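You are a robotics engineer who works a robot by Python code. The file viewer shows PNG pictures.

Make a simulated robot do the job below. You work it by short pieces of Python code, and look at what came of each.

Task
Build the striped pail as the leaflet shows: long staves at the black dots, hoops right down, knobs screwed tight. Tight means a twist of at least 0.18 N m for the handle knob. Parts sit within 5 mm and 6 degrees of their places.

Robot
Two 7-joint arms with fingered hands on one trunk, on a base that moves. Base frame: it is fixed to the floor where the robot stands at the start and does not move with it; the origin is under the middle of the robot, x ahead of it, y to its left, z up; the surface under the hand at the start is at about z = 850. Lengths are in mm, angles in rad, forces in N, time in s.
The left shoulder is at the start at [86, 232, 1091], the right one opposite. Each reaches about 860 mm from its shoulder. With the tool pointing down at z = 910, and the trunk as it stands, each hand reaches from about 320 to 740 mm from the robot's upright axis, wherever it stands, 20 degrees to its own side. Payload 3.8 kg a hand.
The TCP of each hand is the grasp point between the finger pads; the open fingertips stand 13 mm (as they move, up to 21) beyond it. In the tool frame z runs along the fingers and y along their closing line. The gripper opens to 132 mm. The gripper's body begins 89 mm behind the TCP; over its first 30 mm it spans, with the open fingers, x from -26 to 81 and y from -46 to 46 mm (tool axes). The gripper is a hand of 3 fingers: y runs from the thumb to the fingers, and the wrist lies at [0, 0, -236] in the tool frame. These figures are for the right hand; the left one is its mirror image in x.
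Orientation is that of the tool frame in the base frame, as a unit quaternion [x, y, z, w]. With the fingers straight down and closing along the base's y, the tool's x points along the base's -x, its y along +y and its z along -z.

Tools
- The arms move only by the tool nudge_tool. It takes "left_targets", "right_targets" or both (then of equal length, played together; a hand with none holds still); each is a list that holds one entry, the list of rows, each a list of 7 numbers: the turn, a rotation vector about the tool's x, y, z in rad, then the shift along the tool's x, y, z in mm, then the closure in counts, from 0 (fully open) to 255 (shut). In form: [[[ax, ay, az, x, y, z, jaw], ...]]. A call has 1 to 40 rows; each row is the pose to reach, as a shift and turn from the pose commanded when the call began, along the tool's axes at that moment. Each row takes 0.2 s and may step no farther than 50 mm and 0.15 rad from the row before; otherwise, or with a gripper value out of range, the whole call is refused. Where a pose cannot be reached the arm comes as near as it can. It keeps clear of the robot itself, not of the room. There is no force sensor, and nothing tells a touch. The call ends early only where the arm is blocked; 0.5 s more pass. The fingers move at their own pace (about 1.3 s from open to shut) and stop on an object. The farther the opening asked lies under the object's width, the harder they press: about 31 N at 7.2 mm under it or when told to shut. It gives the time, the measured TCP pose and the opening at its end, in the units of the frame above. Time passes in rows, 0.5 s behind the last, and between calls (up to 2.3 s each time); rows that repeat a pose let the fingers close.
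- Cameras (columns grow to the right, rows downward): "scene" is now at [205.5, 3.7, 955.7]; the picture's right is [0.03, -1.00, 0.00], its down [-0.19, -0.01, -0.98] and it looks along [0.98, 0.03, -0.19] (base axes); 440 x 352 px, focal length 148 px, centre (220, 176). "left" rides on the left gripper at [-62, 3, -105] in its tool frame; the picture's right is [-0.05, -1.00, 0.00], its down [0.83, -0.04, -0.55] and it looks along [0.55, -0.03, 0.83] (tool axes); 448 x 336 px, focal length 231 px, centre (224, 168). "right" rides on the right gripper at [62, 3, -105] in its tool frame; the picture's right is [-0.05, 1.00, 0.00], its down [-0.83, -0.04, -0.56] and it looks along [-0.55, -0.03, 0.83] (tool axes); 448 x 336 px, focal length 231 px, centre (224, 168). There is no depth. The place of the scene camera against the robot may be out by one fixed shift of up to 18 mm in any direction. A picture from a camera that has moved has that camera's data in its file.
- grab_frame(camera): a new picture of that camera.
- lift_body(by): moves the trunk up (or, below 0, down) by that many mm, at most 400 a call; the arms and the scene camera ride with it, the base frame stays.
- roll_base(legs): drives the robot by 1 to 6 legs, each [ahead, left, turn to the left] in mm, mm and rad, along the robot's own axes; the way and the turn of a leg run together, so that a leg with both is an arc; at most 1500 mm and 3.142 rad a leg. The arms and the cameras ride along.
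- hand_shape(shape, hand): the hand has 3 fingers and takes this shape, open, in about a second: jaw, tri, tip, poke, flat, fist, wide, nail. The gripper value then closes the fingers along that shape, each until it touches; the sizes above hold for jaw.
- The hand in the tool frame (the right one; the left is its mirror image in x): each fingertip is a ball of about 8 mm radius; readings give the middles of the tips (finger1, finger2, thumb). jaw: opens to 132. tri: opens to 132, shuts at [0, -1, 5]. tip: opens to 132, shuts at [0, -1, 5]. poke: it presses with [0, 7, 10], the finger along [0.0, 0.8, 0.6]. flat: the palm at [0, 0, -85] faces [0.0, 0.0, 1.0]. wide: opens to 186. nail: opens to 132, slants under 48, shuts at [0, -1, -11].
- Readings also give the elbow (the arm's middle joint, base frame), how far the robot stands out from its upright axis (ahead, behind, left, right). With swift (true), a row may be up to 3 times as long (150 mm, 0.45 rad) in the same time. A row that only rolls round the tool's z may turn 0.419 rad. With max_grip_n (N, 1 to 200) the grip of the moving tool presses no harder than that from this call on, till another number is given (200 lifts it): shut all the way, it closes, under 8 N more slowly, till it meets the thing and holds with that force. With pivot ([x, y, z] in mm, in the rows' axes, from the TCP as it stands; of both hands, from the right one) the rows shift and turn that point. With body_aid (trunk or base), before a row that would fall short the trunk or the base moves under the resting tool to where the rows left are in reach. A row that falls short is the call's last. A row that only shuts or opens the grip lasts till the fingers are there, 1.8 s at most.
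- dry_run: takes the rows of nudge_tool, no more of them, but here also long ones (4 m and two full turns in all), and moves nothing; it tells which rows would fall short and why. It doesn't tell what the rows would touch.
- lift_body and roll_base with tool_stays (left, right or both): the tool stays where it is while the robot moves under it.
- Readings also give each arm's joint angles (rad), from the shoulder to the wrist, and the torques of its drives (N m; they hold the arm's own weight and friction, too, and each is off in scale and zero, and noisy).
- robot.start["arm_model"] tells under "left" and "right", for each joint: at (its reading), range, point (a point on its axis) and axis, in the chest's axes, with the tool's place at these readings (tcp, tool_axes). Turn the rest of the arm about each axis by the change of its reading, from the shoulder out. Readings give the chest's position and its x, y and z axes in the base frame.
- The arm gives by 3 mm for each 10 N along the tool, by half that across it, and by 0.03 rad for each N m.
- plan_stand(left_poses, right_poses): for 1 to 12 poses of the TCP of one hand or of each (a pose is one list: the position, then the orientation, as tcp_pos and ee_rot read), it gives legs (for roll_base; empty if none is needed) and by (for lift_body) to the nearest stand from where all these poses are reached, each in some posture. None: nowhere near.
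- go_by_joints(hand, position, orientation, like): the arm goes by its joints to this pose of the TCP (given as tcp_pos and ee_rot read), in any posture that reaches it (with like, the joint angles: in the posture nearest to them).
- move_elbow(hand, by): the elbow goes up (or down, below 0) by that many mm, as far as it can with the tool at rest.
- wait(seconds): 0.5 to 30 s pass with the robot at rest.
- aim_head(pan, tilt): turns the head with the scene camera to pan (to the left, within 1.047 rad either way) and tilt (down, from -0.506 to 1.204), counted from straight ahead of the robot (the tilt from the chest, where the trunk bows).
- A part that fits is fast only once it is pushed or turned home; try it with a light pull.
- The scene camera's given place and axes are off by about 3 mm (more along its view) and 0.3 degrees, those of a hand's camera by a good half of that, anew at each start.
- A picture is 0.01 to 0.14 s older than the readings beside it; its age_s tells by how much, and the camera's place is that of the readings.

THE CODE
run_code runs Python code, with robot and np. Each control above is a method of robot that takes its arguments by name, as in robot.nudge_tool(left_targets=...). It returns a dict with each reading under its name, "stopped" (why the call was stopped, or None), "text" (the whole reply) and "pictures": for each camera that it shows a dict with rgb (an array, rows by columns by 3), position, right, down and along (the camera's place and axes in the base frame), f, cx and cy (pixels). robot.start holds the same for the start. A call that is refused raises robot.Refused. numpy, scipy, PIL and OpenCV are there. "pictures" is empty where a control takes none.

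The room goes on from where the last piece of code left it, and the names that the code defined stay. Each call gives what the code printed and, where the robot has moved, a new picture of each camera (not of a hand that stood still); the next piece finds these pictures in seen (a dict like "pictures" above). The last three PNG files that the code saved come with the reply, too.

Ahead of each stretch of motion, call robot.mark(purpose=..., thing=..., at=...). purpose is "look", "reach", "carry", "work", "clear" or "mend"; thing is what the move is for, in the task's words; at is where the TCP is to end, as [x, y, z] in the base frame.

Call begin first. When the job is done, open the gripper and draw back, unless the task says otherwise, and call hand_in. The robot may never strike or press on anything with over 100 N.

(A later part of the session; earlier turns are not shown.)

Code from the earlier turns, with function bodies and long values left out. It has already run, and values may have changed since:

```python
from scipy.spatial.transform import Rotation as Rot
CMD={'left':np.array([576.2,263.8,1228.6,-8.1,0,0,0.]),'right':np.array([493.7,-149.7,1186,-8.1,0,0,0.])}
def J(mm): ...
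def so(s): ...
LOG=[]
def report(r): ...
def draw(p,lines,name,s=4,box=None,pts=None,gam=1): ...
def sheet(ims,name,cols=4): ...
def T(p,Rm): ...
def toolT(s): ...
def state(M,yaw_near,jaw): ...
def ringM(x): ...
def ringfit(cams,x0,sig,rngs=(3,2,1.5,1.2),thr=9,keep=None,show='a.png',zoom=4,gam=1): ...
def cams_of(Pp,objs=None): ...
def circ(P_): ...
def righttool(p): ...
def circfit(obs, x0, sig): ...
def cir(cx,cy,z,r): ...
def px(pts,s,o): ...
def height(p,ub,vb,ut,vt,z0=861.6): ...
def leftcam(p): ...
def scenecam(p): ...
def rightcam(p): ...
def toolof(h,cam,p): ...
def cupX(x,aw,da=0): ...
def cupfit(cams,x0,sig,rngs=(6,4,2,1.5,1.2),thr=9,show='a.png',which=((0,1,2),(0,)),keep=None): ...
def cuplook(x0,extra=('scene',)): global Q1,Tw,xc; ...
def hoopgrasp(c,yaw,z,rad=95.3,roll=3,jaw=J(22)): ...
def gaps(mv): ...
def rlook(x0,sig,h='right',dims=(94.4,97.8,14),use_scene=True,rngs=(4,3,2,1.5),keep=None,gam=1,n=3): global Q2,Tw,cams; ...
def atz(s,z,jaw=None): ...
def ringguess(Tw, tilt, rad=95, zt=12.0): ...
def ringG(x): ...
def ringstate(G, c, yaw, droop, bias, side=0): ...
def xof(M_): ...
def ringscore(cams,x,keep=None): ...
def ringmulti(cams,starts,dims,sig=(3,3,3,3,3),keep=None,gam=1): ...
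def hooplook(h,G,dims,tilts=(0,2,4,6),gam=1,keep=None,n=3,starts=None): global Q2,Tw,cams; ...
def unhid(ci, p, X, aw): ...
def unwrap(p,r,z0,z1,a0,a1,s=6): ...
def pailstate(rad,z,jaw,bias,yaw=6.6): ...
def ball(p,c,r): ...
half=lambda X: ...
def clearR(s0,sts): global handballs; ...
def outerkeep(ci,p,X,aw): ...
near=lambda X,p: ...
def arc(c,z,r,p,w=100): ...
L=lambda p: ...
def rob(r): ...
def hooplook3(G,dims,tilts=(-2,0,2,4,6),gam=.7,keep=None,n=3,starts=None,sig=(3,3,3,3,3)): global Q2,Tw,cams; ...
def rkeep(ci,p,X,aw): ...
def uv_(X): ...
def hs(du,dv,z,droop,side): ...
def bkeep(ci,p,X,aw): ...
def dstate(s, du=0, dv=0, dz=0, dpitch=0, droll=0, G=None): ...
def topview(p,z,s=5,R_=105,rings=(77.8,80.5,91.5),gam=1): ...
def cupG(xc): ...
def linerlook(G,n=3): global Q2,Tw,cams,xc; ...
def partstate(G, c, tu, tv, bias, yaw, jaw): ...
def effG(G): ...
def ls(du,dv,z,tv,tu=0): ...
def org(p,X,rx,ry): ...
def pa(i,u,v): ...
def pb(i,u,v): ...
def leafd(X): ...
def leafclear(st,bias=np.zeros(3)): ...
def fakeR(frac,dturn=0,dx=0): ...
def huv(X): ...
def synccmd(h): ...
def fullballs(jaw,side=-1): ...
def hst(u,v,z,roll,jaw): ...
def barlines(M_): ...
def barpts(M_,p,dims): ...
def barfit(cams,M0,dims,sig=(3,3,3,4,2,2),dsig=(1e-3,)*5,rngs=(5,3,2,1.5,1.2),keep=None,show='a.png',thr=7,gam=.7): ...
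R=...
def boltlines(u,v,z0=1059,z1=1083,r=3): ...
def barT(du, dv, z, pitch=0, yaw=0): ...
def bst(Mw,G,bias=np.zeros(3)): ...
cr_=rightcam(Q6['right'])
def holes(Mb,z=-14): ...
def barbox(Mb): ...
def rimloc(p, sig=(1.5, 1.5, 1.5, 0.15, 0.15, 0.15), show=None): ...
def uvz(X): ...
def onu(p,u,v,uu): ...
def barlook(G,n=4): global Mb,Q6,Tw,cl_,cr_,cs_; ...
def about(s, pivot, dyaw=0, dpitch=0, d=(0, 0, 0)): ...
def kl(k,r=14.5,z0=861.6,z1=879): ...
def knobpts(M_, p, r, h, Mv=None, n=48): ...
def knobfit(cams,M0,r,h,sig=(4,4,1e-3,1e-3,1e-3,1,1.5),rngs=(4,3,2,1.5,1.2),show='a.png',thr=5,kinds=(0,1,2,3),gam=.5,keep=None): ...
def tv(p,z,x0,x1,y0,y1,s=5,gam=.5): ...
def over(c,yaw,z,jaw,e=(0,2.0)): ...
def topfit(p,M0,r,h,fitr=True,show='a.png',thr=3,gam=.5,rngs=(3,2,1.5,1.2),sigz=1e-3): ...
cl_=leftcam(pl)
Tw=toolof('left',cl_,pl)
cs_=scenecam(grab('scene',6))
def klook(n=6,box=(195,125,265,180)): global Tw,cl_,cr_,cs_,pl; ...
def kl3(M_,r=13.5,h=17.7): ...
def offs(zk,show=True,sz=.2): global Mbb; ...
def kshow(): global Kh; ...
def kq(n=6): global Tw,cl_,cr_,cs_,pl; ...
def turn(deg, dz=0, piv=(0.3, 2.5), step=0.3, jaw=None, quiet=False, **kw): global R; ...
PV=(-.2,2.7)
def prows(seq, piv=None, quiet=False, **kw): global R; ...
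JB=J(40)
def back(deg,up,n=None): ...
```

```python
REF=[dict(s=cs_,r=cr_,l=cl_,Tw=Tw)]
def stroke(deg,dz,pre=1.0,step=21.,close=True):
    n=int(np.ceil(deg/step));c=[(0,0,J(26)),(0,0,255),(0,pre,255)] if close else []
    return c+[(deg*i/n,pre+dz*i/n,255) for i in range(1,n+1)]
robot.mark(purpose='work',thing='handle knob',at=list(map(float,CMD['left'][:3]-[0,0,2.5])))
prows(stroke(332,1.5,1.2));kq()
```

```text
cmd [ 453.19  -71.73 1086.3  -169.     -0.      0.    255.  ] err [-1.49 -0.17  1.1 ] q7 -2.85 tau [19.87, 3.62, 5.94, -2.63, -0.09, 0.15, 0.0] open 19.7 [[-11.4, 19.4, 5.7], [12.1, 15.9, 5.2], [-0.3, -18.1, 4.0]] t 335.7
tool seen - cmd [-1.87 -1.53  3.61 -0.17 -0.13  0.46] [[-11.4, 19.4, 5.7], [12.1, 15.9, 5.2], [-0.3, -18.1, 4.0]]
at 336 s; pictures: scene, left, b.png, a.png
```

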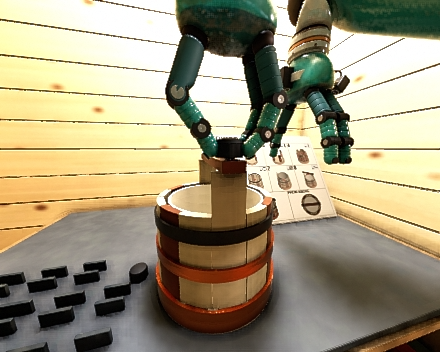

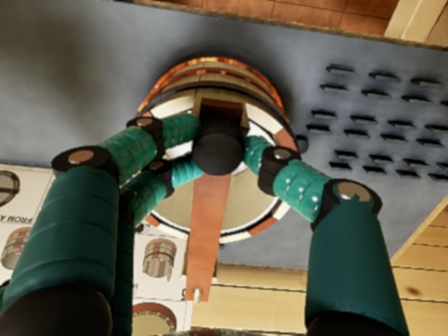

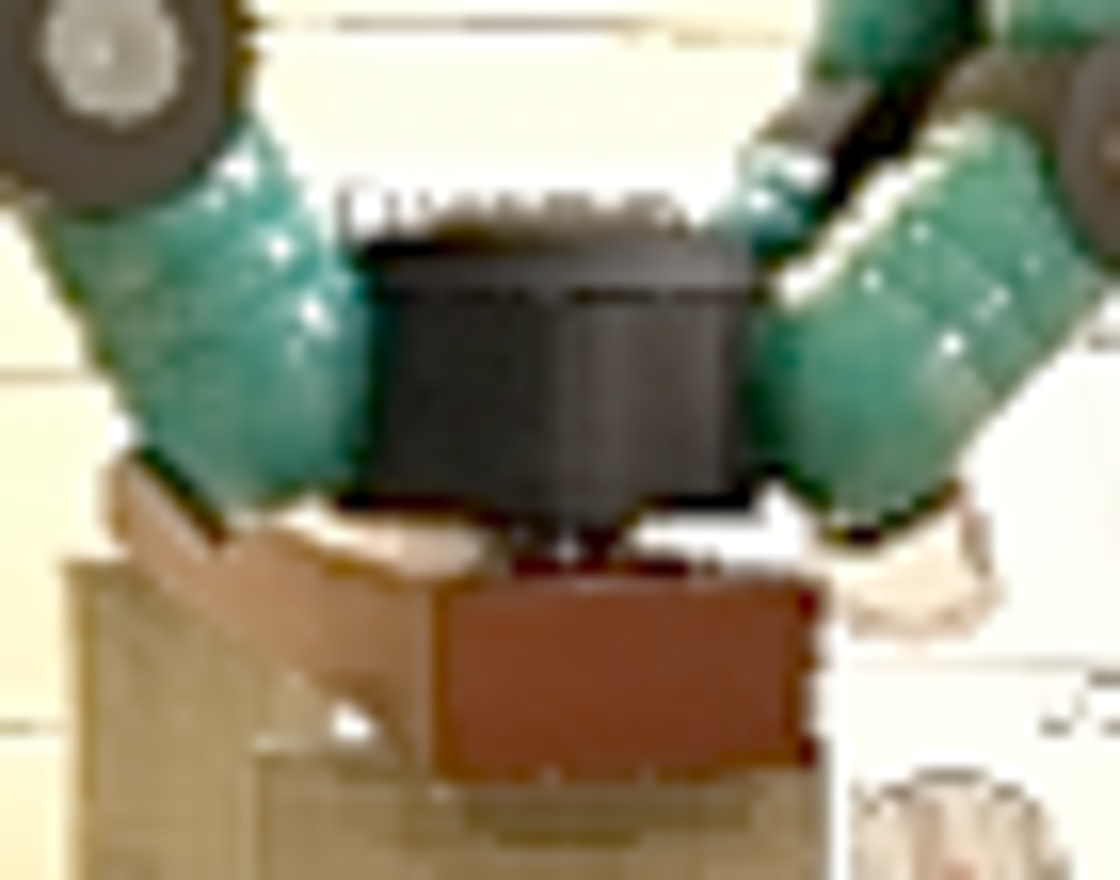

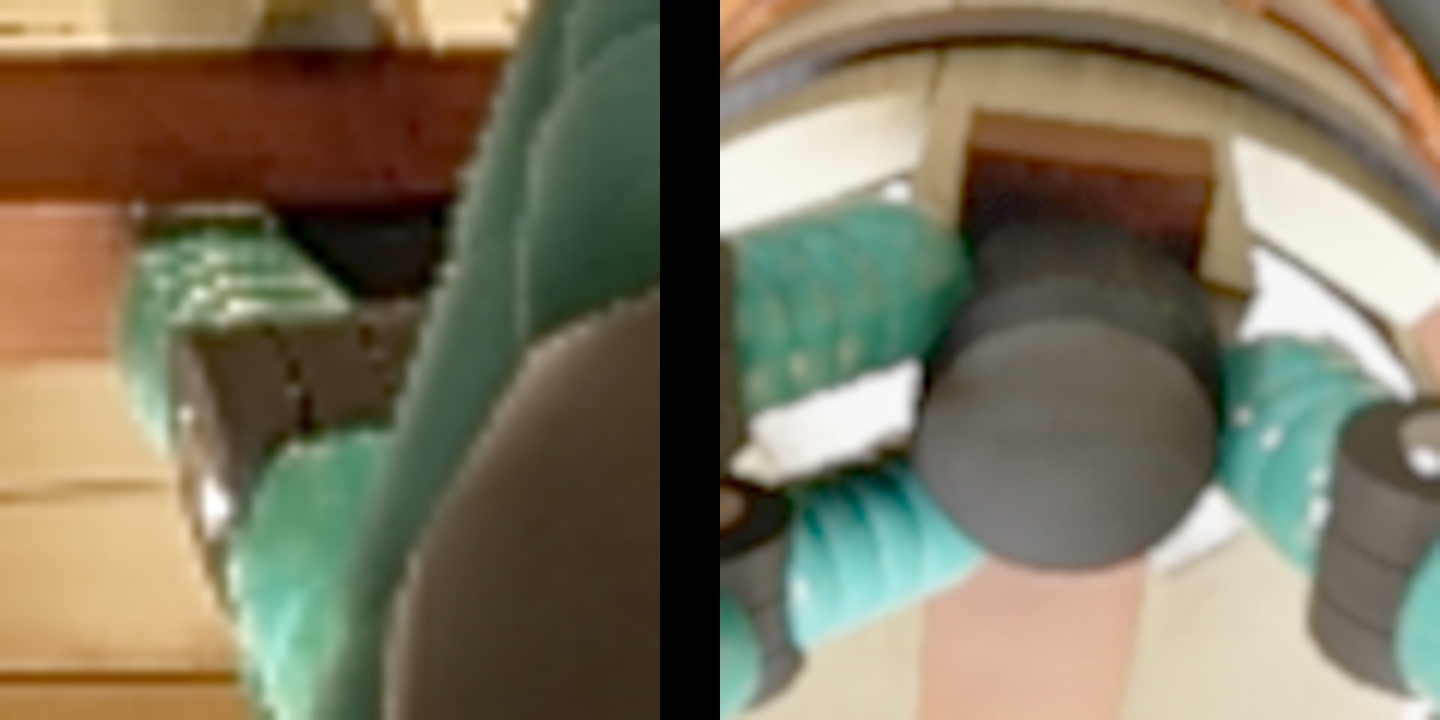

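```python
def cycle(zgrip,deg=332,bk=332,dz=.9,**kw):
    up=zgrip-CMD['left'][2];b=back(bk,up);n=int(np.ceil(deg/23.9))
    seq=b+[(-bk,-up,J(26)),(-bk,-up,255),(-bk,-up,255)]+[(-bk+deg*i/n,-up+dz*i/n,255) for i in range(1,n+1)]
    return prows(seq,**kw)
robot.mark(purpose='work',thing='handle knob',at=list(map(float,CMD['left'][:3]+[0,0,1.5])))
cycle(1089.2);cycle(1089.0);kq()
```

```text
cmd [ 453.19  -71.73 1088.3  -169.     -0.      0.    255.  ] err [-1.49 -0.07 -0.7 ] q7 -2.848 tau [21.19, 3.88, 7.0, -2.72, 0.0, 0.11, -0.04] open 21.4 [[-11.4, 19.4, 5.7], [12.1, 15.9, 5.2], [0.3, -18.4, 4.1]] t 343.8
cmd [ 453.19  -71.73 1088.1  -169.     -0.      0.    255.  ] err [-1.49  0.03 -1.2 ] q7 -2.847 tau [21.47, 3.14, 7.15, -3.51, -0.07, -0.19, 0.04] open 23.0 [[-11.4, 19.4, 5.7], [11.7, 18.1, 4.7], [0.1, -18.4, 3.1]] t 352.9
tool seen - cmd [-1.29 -1.3   1.11 -0.18 -0.43  0.66] [[-11.4, 19.4, 5.7], [11.7, 18.1, 4.7], [0.1, -18.4, 3.1]]
at 353 s; pictures: scene, left, b.png, a.png
```

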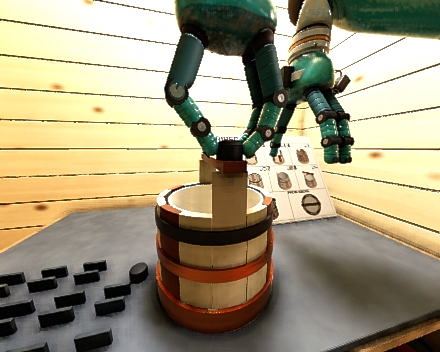

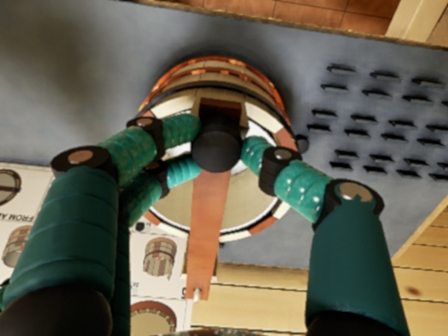

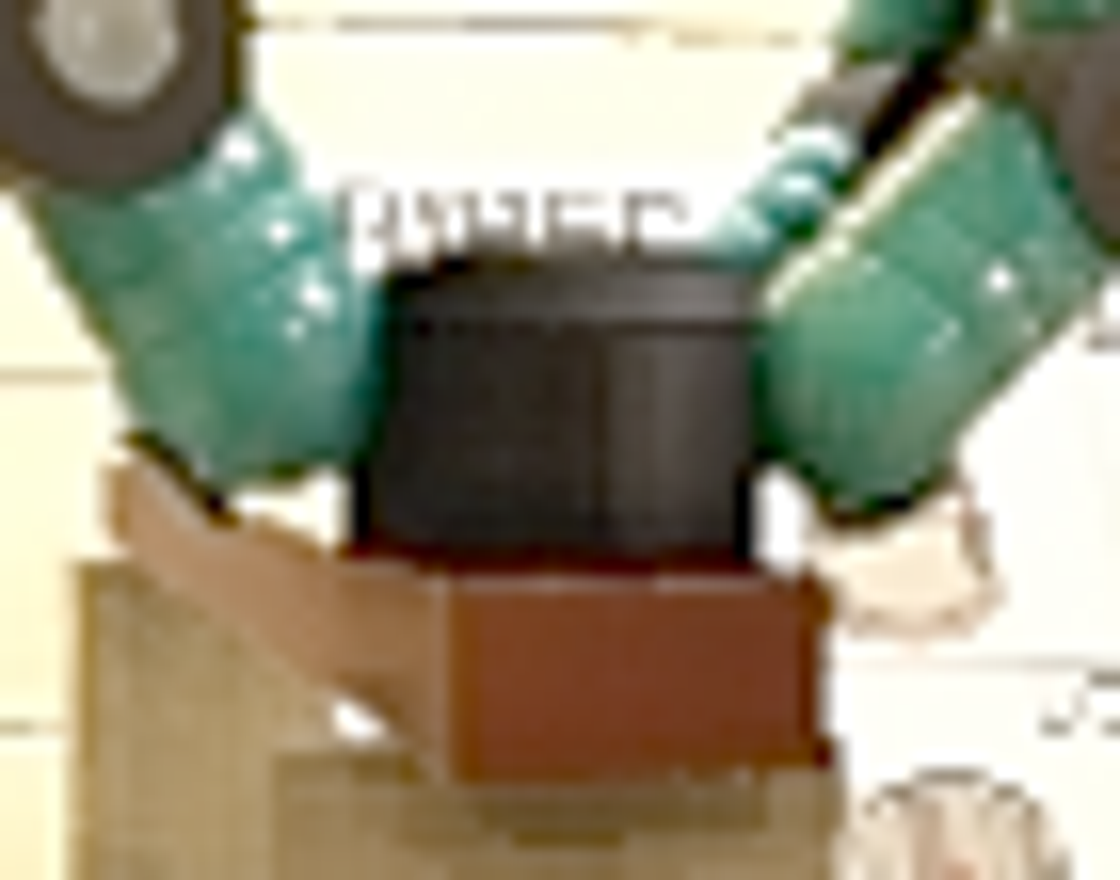

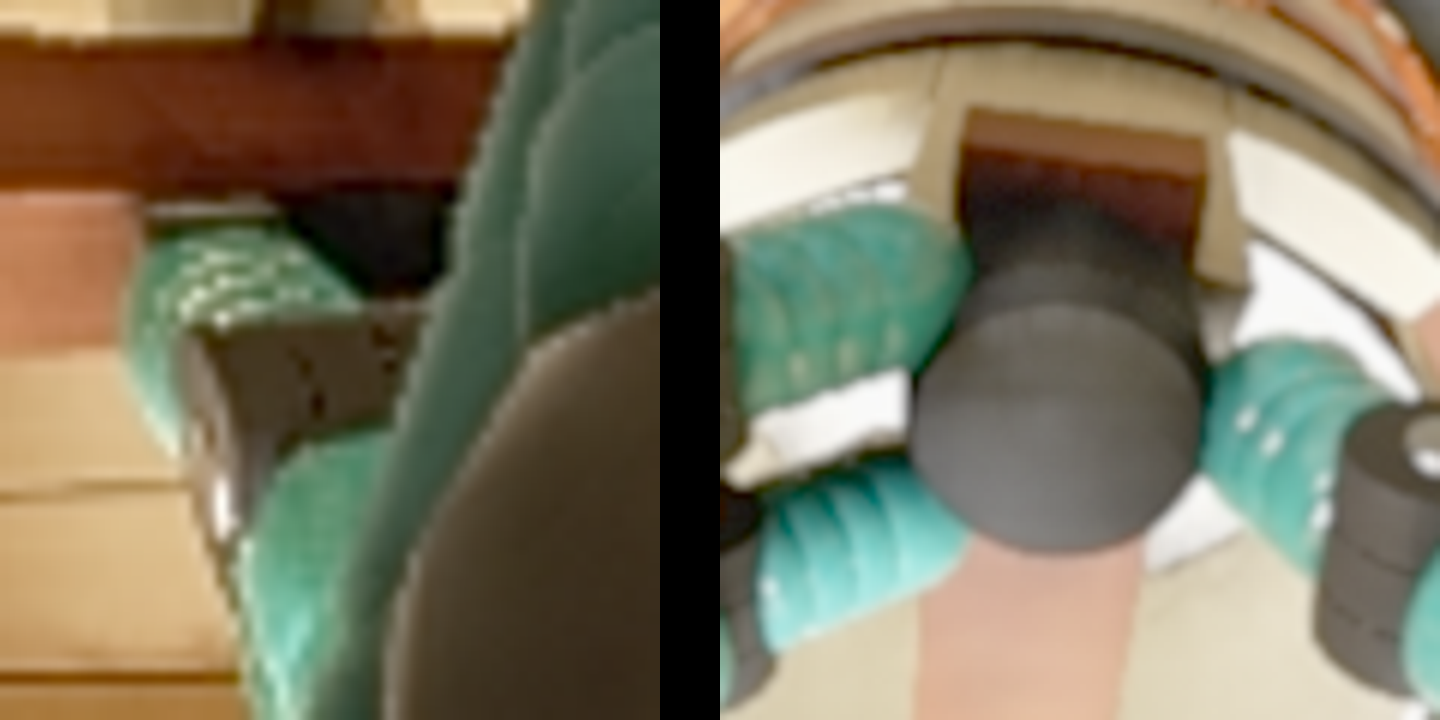

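```python
cycle(1088.3,dz=1.0,max_grip_n=8);kq()
```

```text
cmd [ 453.19  -71.73 1087.3  -169.     -0.      0.    255.  ] err [-2.69 -0.17  0.7 ] q7 -2.843 tau [22.53, 3.94, 7.34, -2.5, 0.21, 0.03, -0.05] open 22.5 [[-12.4, 18.8, 5.4], [12.3, 16.5, 5.6], [0.2, -19.2, 2.6]] t 361.8
tool seen - cmd [-1.52 -1.16  1.83  0.09  0.04  0.54] [[-12.4, 18.8, 5.4], [12.3, 16.5, 5.6], [0.2, -19.2, 2.6]]
at 362 s; pictures: scene, b.png, a.png
```

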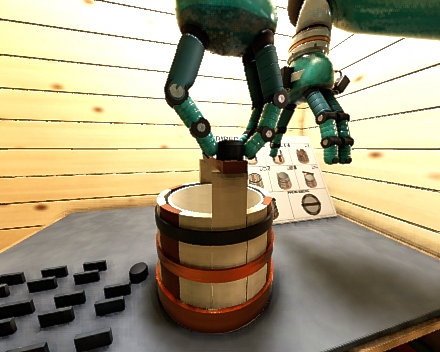

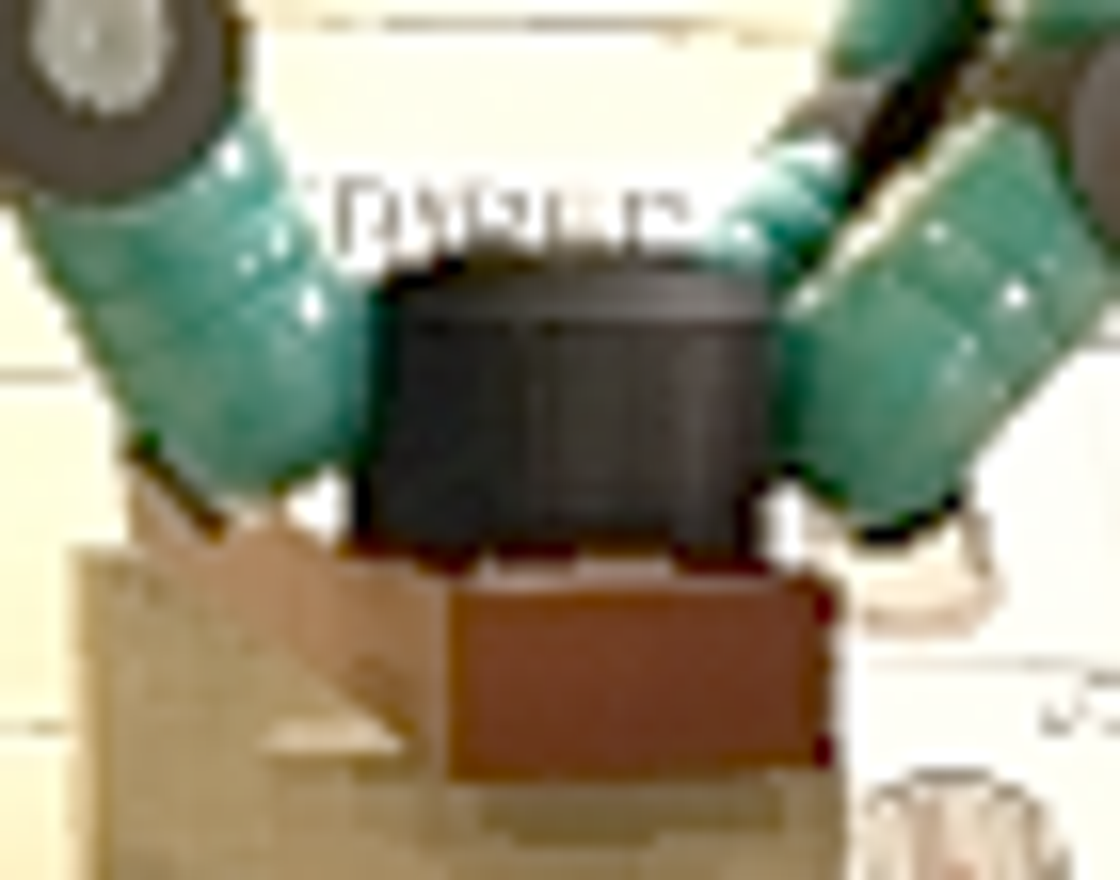

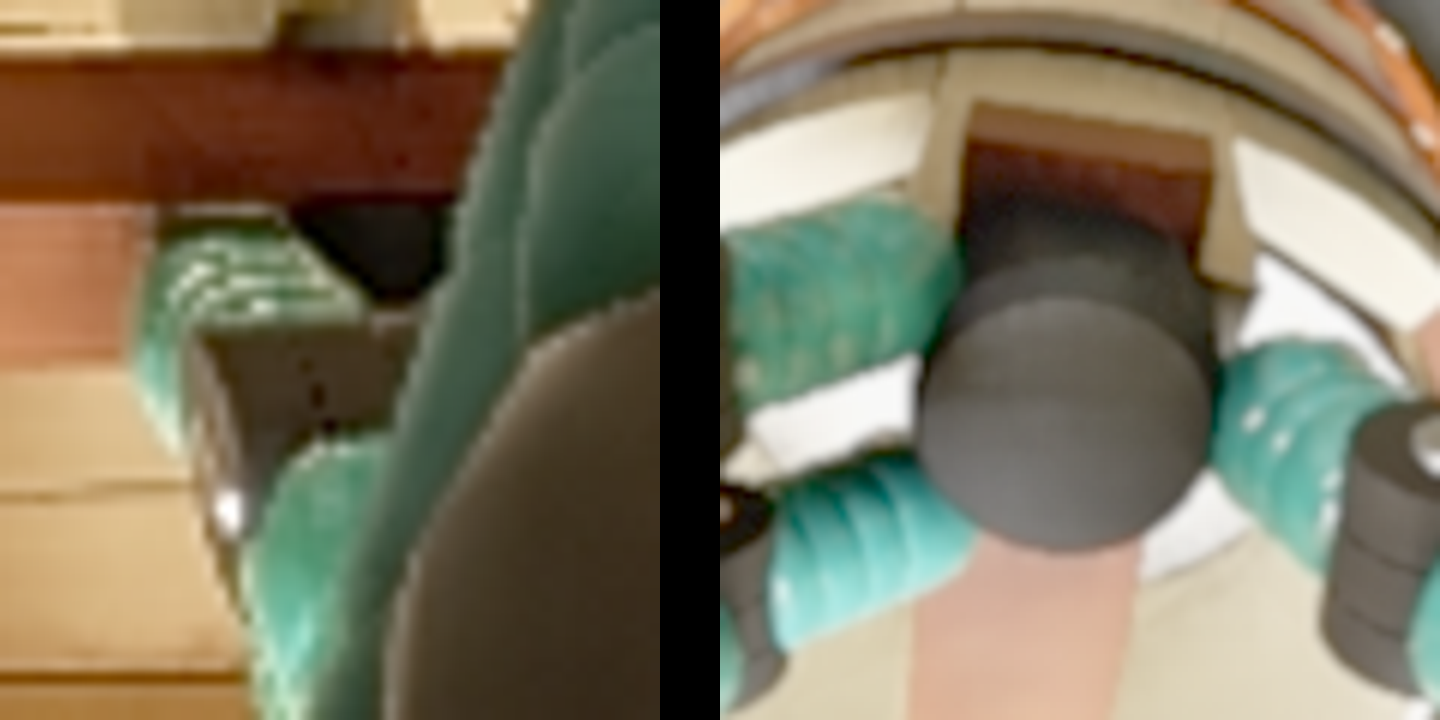

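```python
REF.append(dict(s=cs_,r=cr_,l=cl_,Tw=Tw))
prows(back(332,0.8));kq(10);REF.append(dict(s=cs_,r=cr_,l=cl_,Tw=Tw))
sheet([draw(REF[i]['r'],[],None,13,(290,276,342,336),gam=.55) for i in(0,2)],'c.png',2)
```

```text
cmd [ 454.49  -71.9  1088.1   163.     -0.      0.    177.73] err [-0.69 -0.9  -0.6 ] q7 2.759 tau [20.16, 3.91, 5.81, -5.64, 0.06, -0.09, 0.03] open 40.6 [[-11.7, 28.2, 4.7], [12.3, 28.4, 4.5], [-0.1, -29.0, 4.0]] t 366.3
tool seen - cmd [-2.18 -0.58  1.51  0.11 -0.48  0.07] [[-11.7, 28.2, 4.7], [12.3, 28.4, 4.5], [-0.1, -29.0, 4.0]]
at 366 s; pictures: scene, left, b.png, a.png, c.png
```

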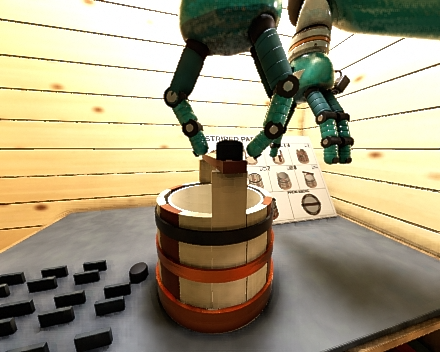

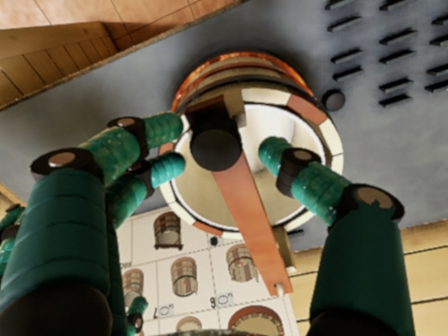

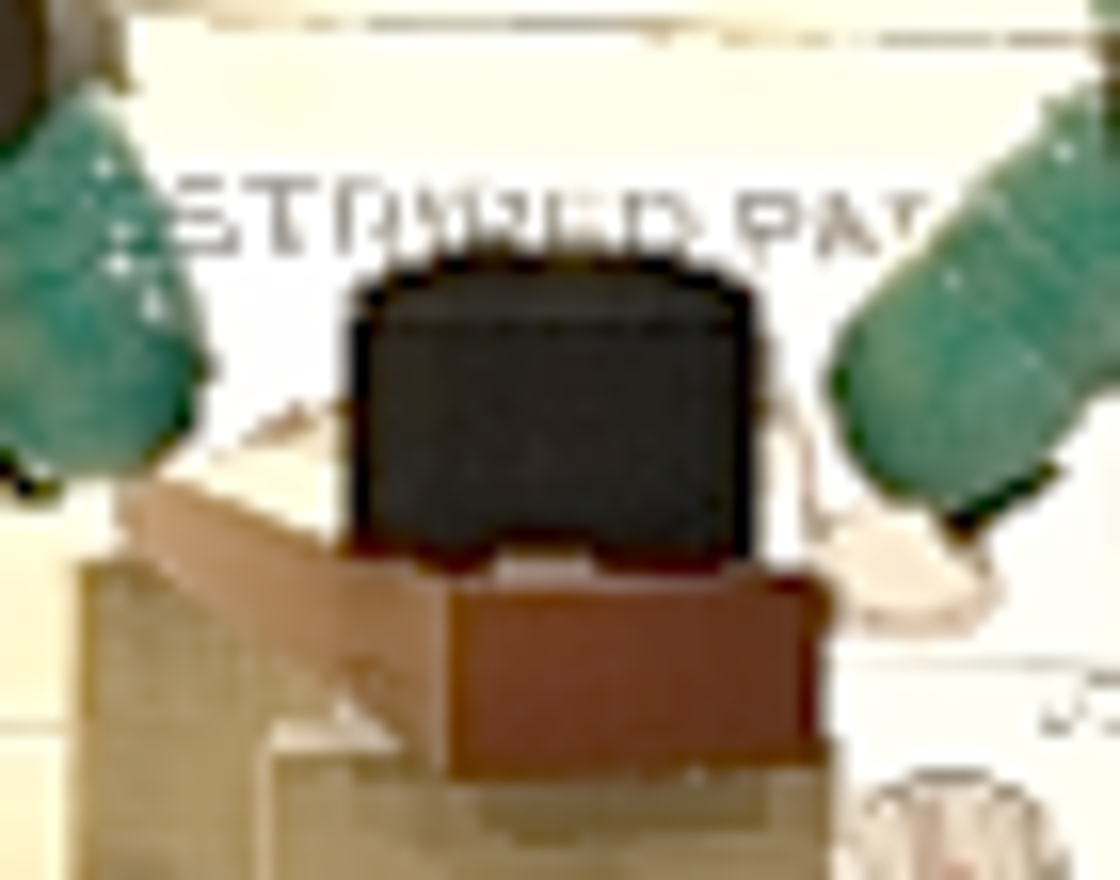

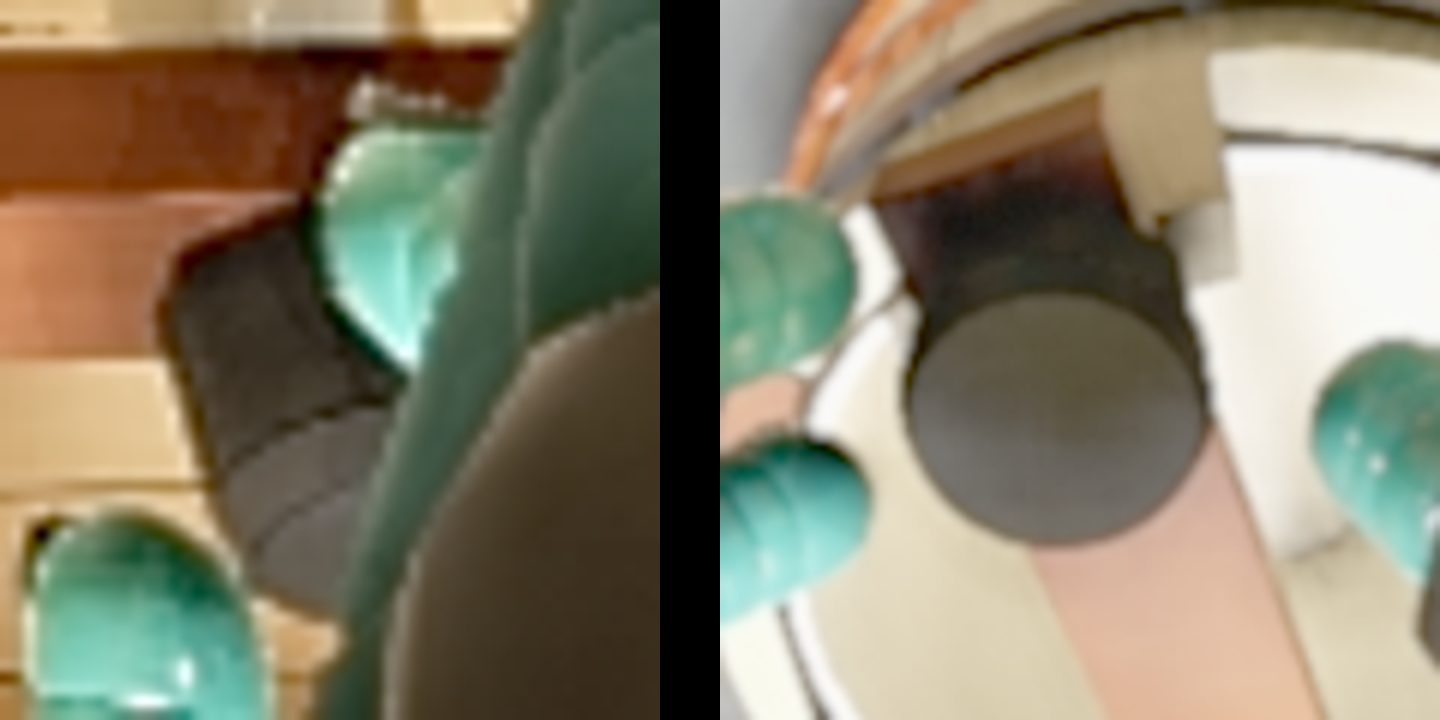

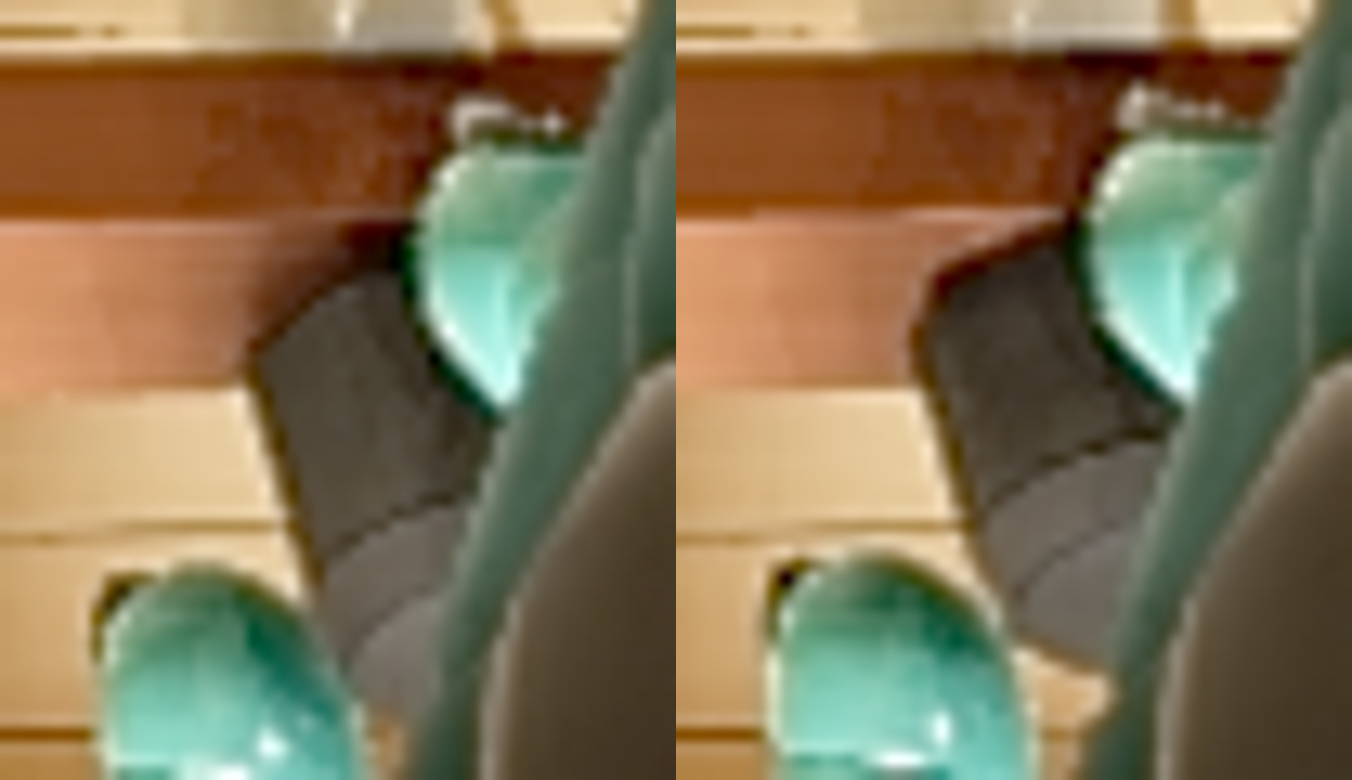

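```python
def yawerr(r):
    return np.degrees((Rot.from_quat(r['left_ee_rot'])*so(CMD['left']).inv()).as_rotvec()[2])
def creep(total,stepdeg=40,lim=.15,**kw):
    done=0
    while done<total-1:
        d=min(stepdeg,total-done);n=int(np.ceil(d/20));r=prows([(d*i/n,d*i/n/360,255) for i in range(1,n+1)],quiet=True,**kw);done+=d
        t=r['left_joint torques'];print(done,'tau7',t[6],'tau1',t[0],'yawerr',round(yawerr(r),2),'q7',r['left_joint angles'][6],'open',r['left_opening'],r['left_fingertips'])
        if t[6]<-lim or r['stopped']: break
    return done
prows([(0,.3,J(26)),(0,.5,255),(0,.5,255)],max_grip_n=12);print(yawerr(R))
dn=creep(160,40);kq(8)
```

```text
cmd [ 454.49  -71.9  1087.6   163.     -0.      0.    255.  ] err [-0.79 -0.9  -0.3 ] q7 2.756 tau [19.49, 3.4, 5.71, -6.16, -0.06, 0.04, 0.03] open 25.5 [[-11.9, 18.9, 4.3], [11.7, 17.8, 3.5], [0.6, -18.9, 2.5]] t 367.9
0.09147603841715438
40 tau7 -0.05 tau1 20.77 yawerr 0.18 q7 2.089 open 23.6 [[-12.4, 19.4, 4.5], [11.9, 15.0, 3.6], [-0.1, -17.3, 3.5]]
80 tau7 -0.11 tau1 19.92 yawerr 0.03 q7 1.429 open 20.8 [[-11.8, 22.2, 6.6], [12.1, 11.3, 2.8], [-0.2, -15.2, 2.7]]
120 tau7 -0.25 tau1 16.49 yawerr 0.07 q7 0.77 open 17.2 [[-12.2, 16.5, 4.0], [11.9, 8.9, 2.1], [0.3, -9.3, 0.6]]
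tool seen - cmd [-5.38 -0.22  4.81 -0.25  0.11  0.04] [[-12.2, 16.5, 4.0], [11.9, 8.9, 2.1], [0.3, -9.3, 0.6]]
at 371 s; pictures: scene, left, b.png, a.png
```

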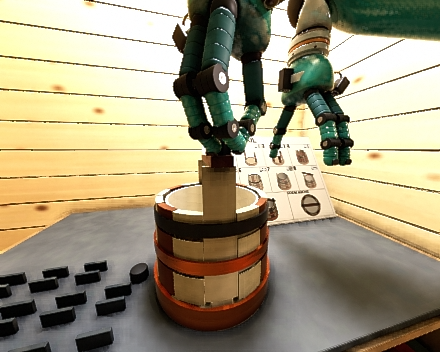

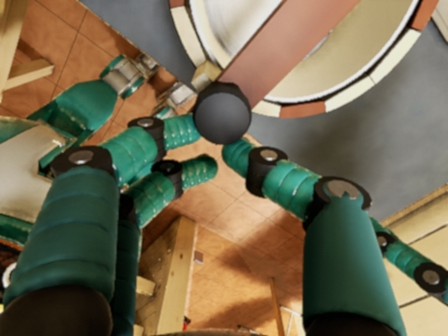

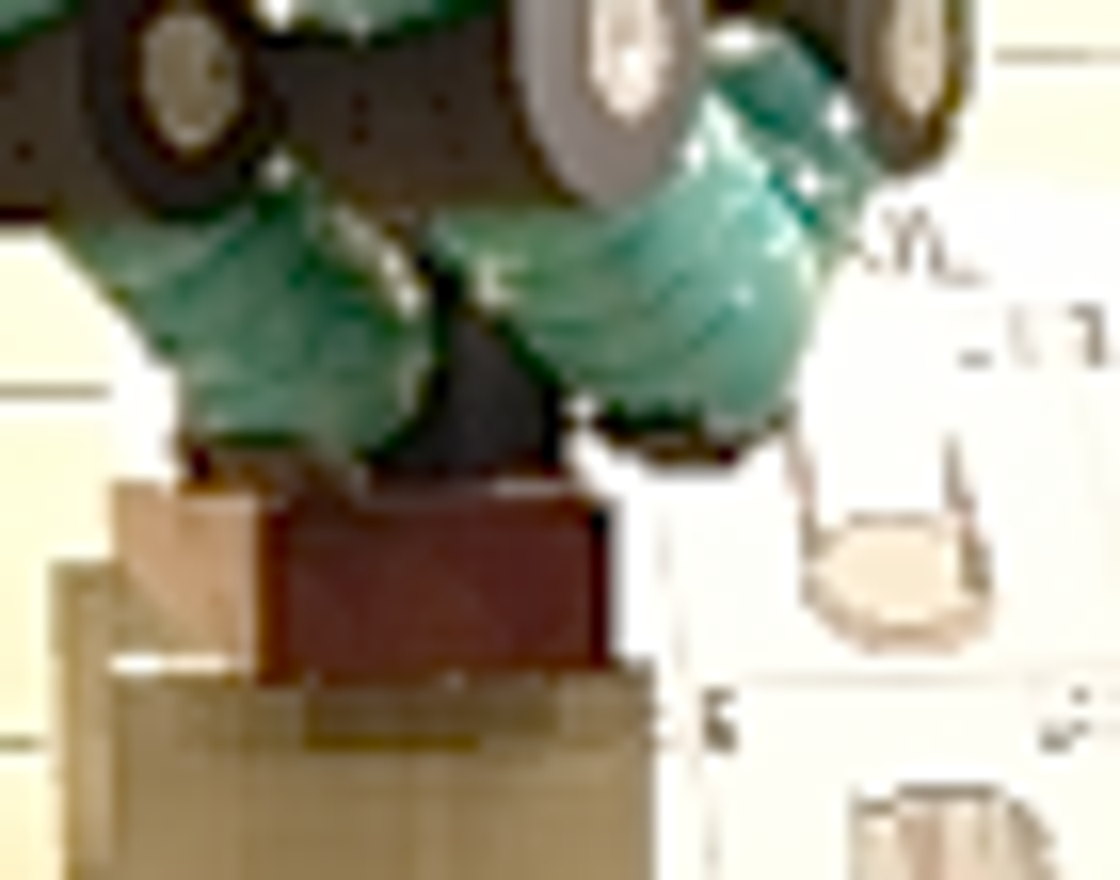

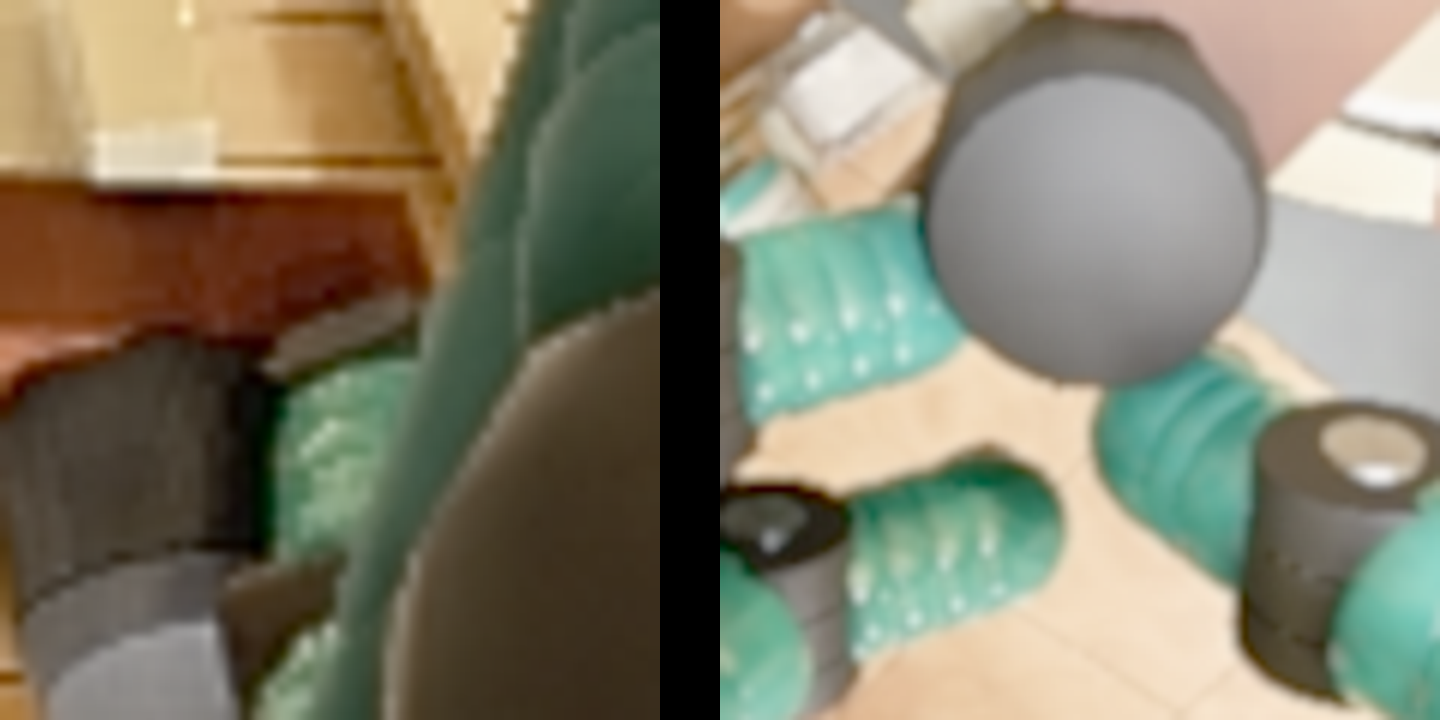

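```python
REF.append(dict(s=cs_,r=cr_,l=cl_,Tw=Tw))
sheet([draw(REF[i]['s'],[],None,4.6,(140,125,290,340),gam=.8) for i in(2,3)],'a.png',2)
sheet([draw(REF[i]['r'],[],None,3.1,(120,100,345,336),gam=.8) for i in(2,3)],'b.png',2)
draw(cl_,[],'c.png',3,gam=.9)
print(R['text'])
```

```text
clock: 370.8
left_tcp_pos: [447.5, -77.9, 1090.4]
left_ee_rot: [-0.367, 0.93, 0.0, -0.001]
left_opening: 17.2
left_shape: jaw
left_fingertips: [[-12.2, 16.5, 4.0], [11.9, 8.9, 2.1], [0.3, -9.3, 0.6]]
left_joint angles: [2.018, 0.71, -1.386, 1.747, -1.175, 1.518, 0.77]
left_joint torques: [16.49, 5.48, 3.36, -7.98, -3.38, 0.12, -0.25]
left_elbow: [427.3, 219.2, 1329.5]
right_tcp_pos: [551.5, -218.4, 1074.1]
right_ee_rot: [0.75, -0.661, -0.001, -0.001]
right_opening: 131.0
right_shape: jaw
right_fingertips: [[11.9, 72.5, 4.8], [-12.1, 73.4, 5.5], [0.2, -74.7, 4.1]]
right_joint angles: [1.51, 0.714, -0.789, 1.456, 1.466, -1.99, -2.398]
right_joint torques: [12.8, 3.67, 6.64, 1.16, 0.22, -0.11, -0.11]
right_elbow: [352.9, -407.2, 1192.4]
left joints allow a turn about the tool's z of: [3.84, -3.142]
trunk travel left (down, up): [-480.0, 2.0]
robot x, y, heading: [73.3, -20.7, -0.142]
stands out: [586.0, 280.0, 346.0, 420.0]
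chest position: [55.9, -21.1, 1181.6]
chest axes: [[0.9823, -0.1385, -0.1259], [0.1396, 0.9902, 0.0003], [0.1246, -0.0179, 0.992]]
head pan, tilt: [0.033, 0.187]
at 371 s; pictures: a.png, b.png, c.png
```

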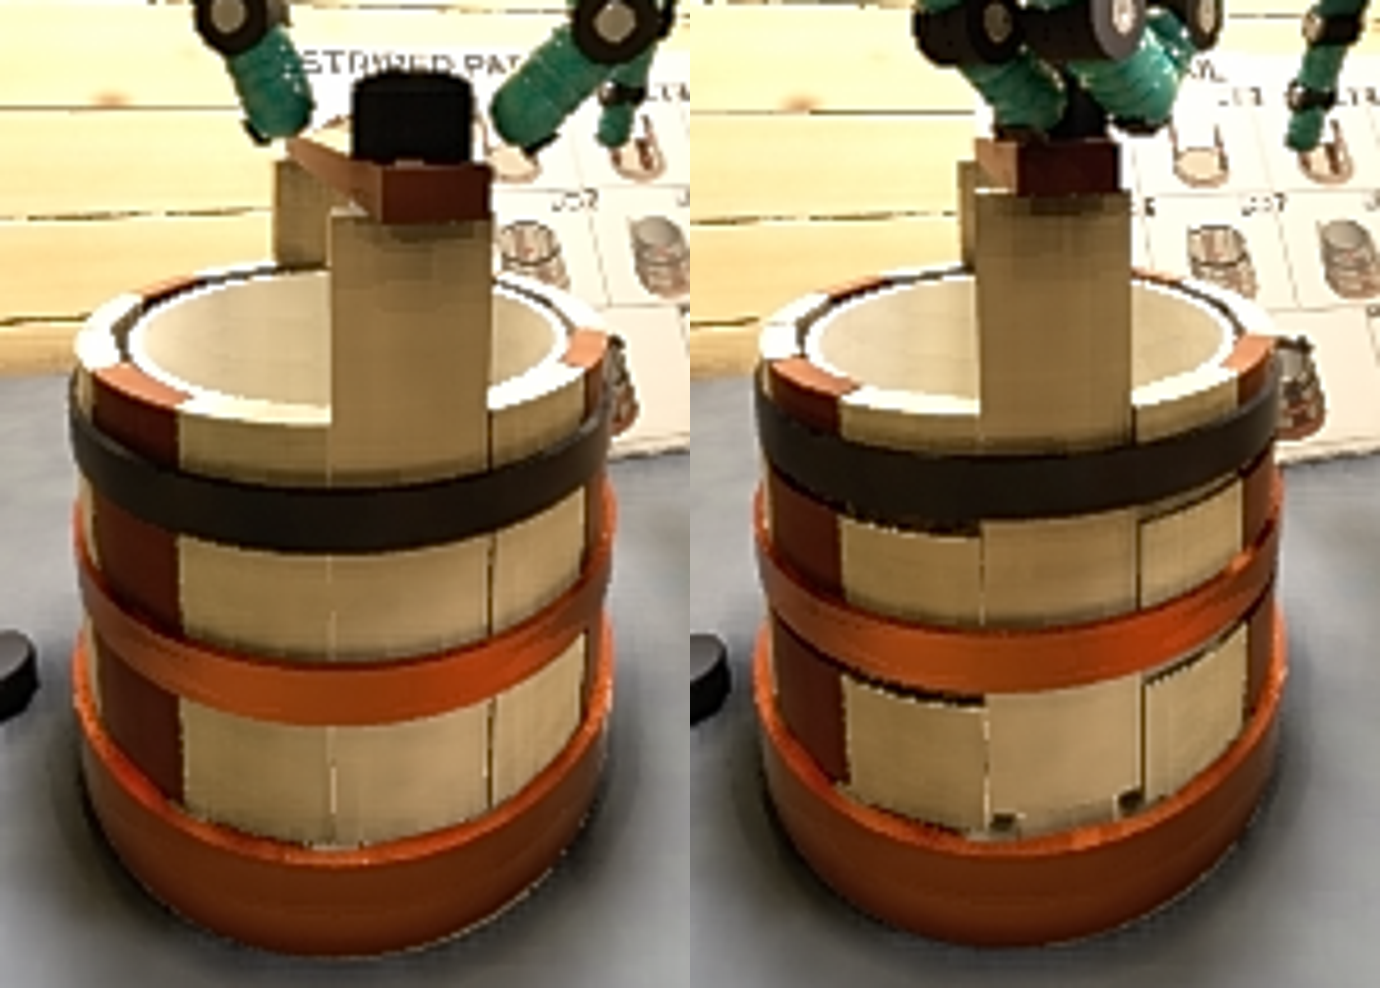

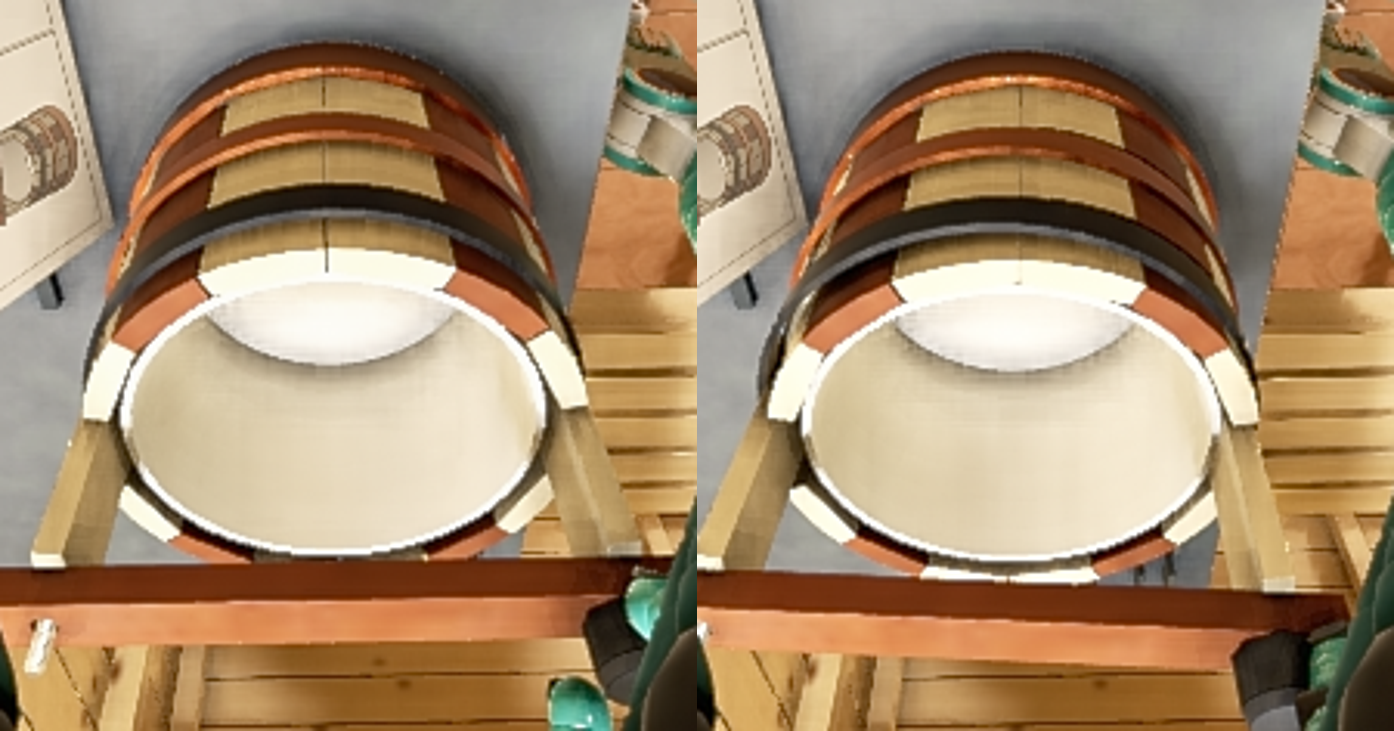

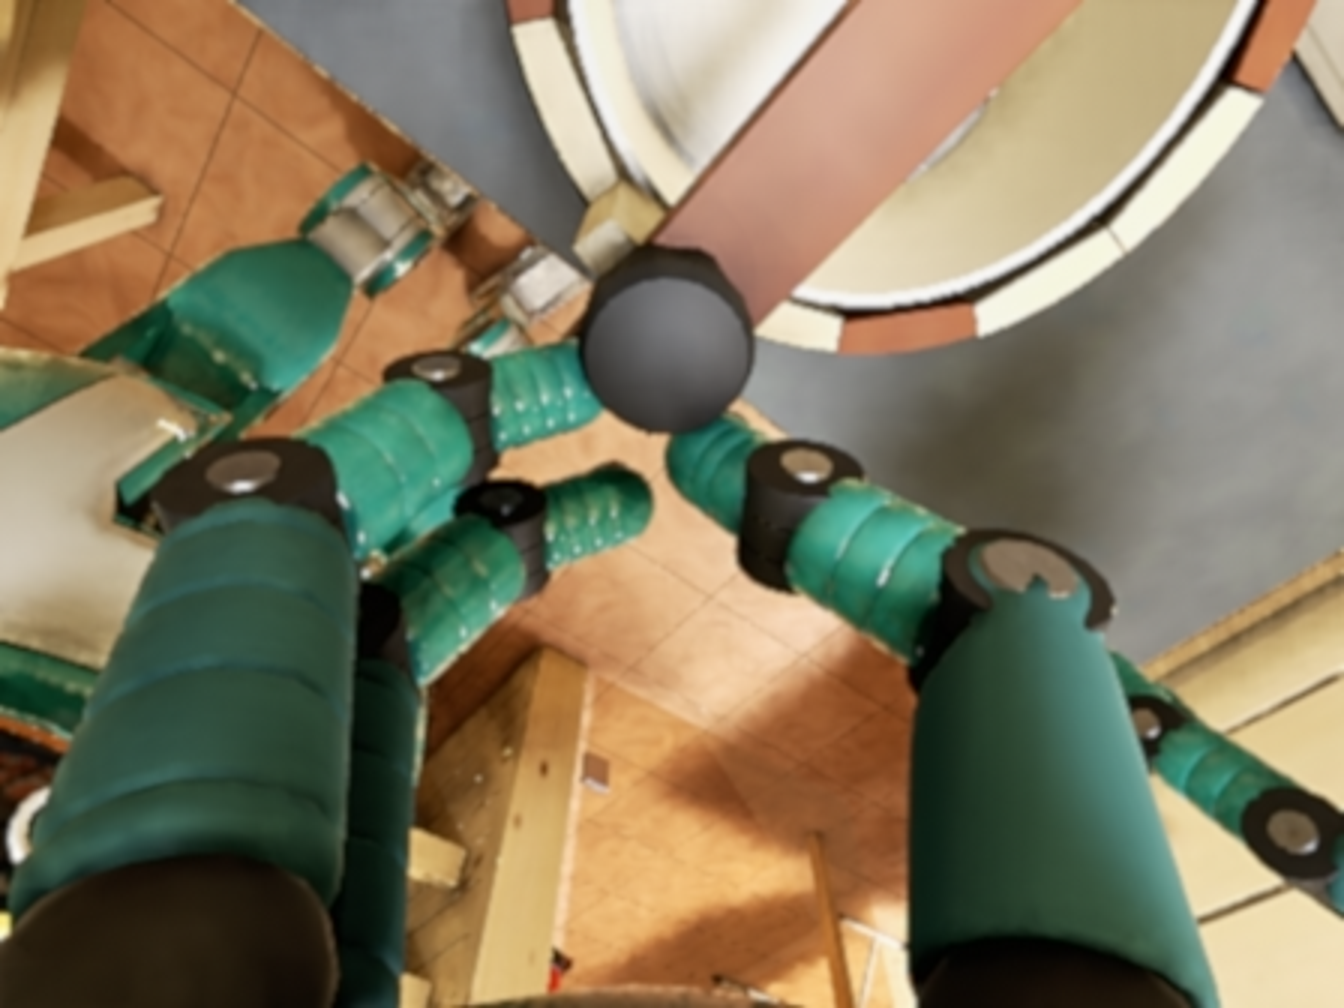

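```python
robot.mark(purpose='mend',thing='handle knob',at=list(map(float,CMD['left'][:3])))
prows([(0,0,J(w)) for w in(10,14,18,22,26,31,37,44,44)])
def plook(n=8):
    klook(n);REF.append(dict(s=cs_,r=cr_,l=cl_,Tw=Tw))
    sheet([draw(REF[i]['s'],[],None,4.6,(140,125,290,340),gam=.8) for i in(2,-1)],'a.png',2)
    sheet([draw(REF[i]['r'],[],None,3.1,(120,100,345,336),gam=.8) for i in(2,-1)],'b.png',2)
    draw(cl_,[],'c.png',2.5,gam=.9)
plook()
```

```text
cmd [ 455.21  -76.53 1087.27   43.     -0.      0.    170.  ] err [-4.01 -2.37  2.43] q7 0.766 tau [18.45, 4.37, 5.24, -5.01, -0.95, 0.08, -0.08] open 44.9 [[-12.4, 31.9, 4.9], [12.4, 30.3, 5.1], [0.3, -30.8, 4.3]] t 373.7
tool seen - cmd [-1.36 -0.75  4.84 -0.23  0.27 -0.19] [[-12.4, 31.9, 4.9], [12.4, 30.3, 5.1], [0.3, -30.8, 4.3]]
at 374 s; pictures: scene, left, a.png, b.png, c.png
```

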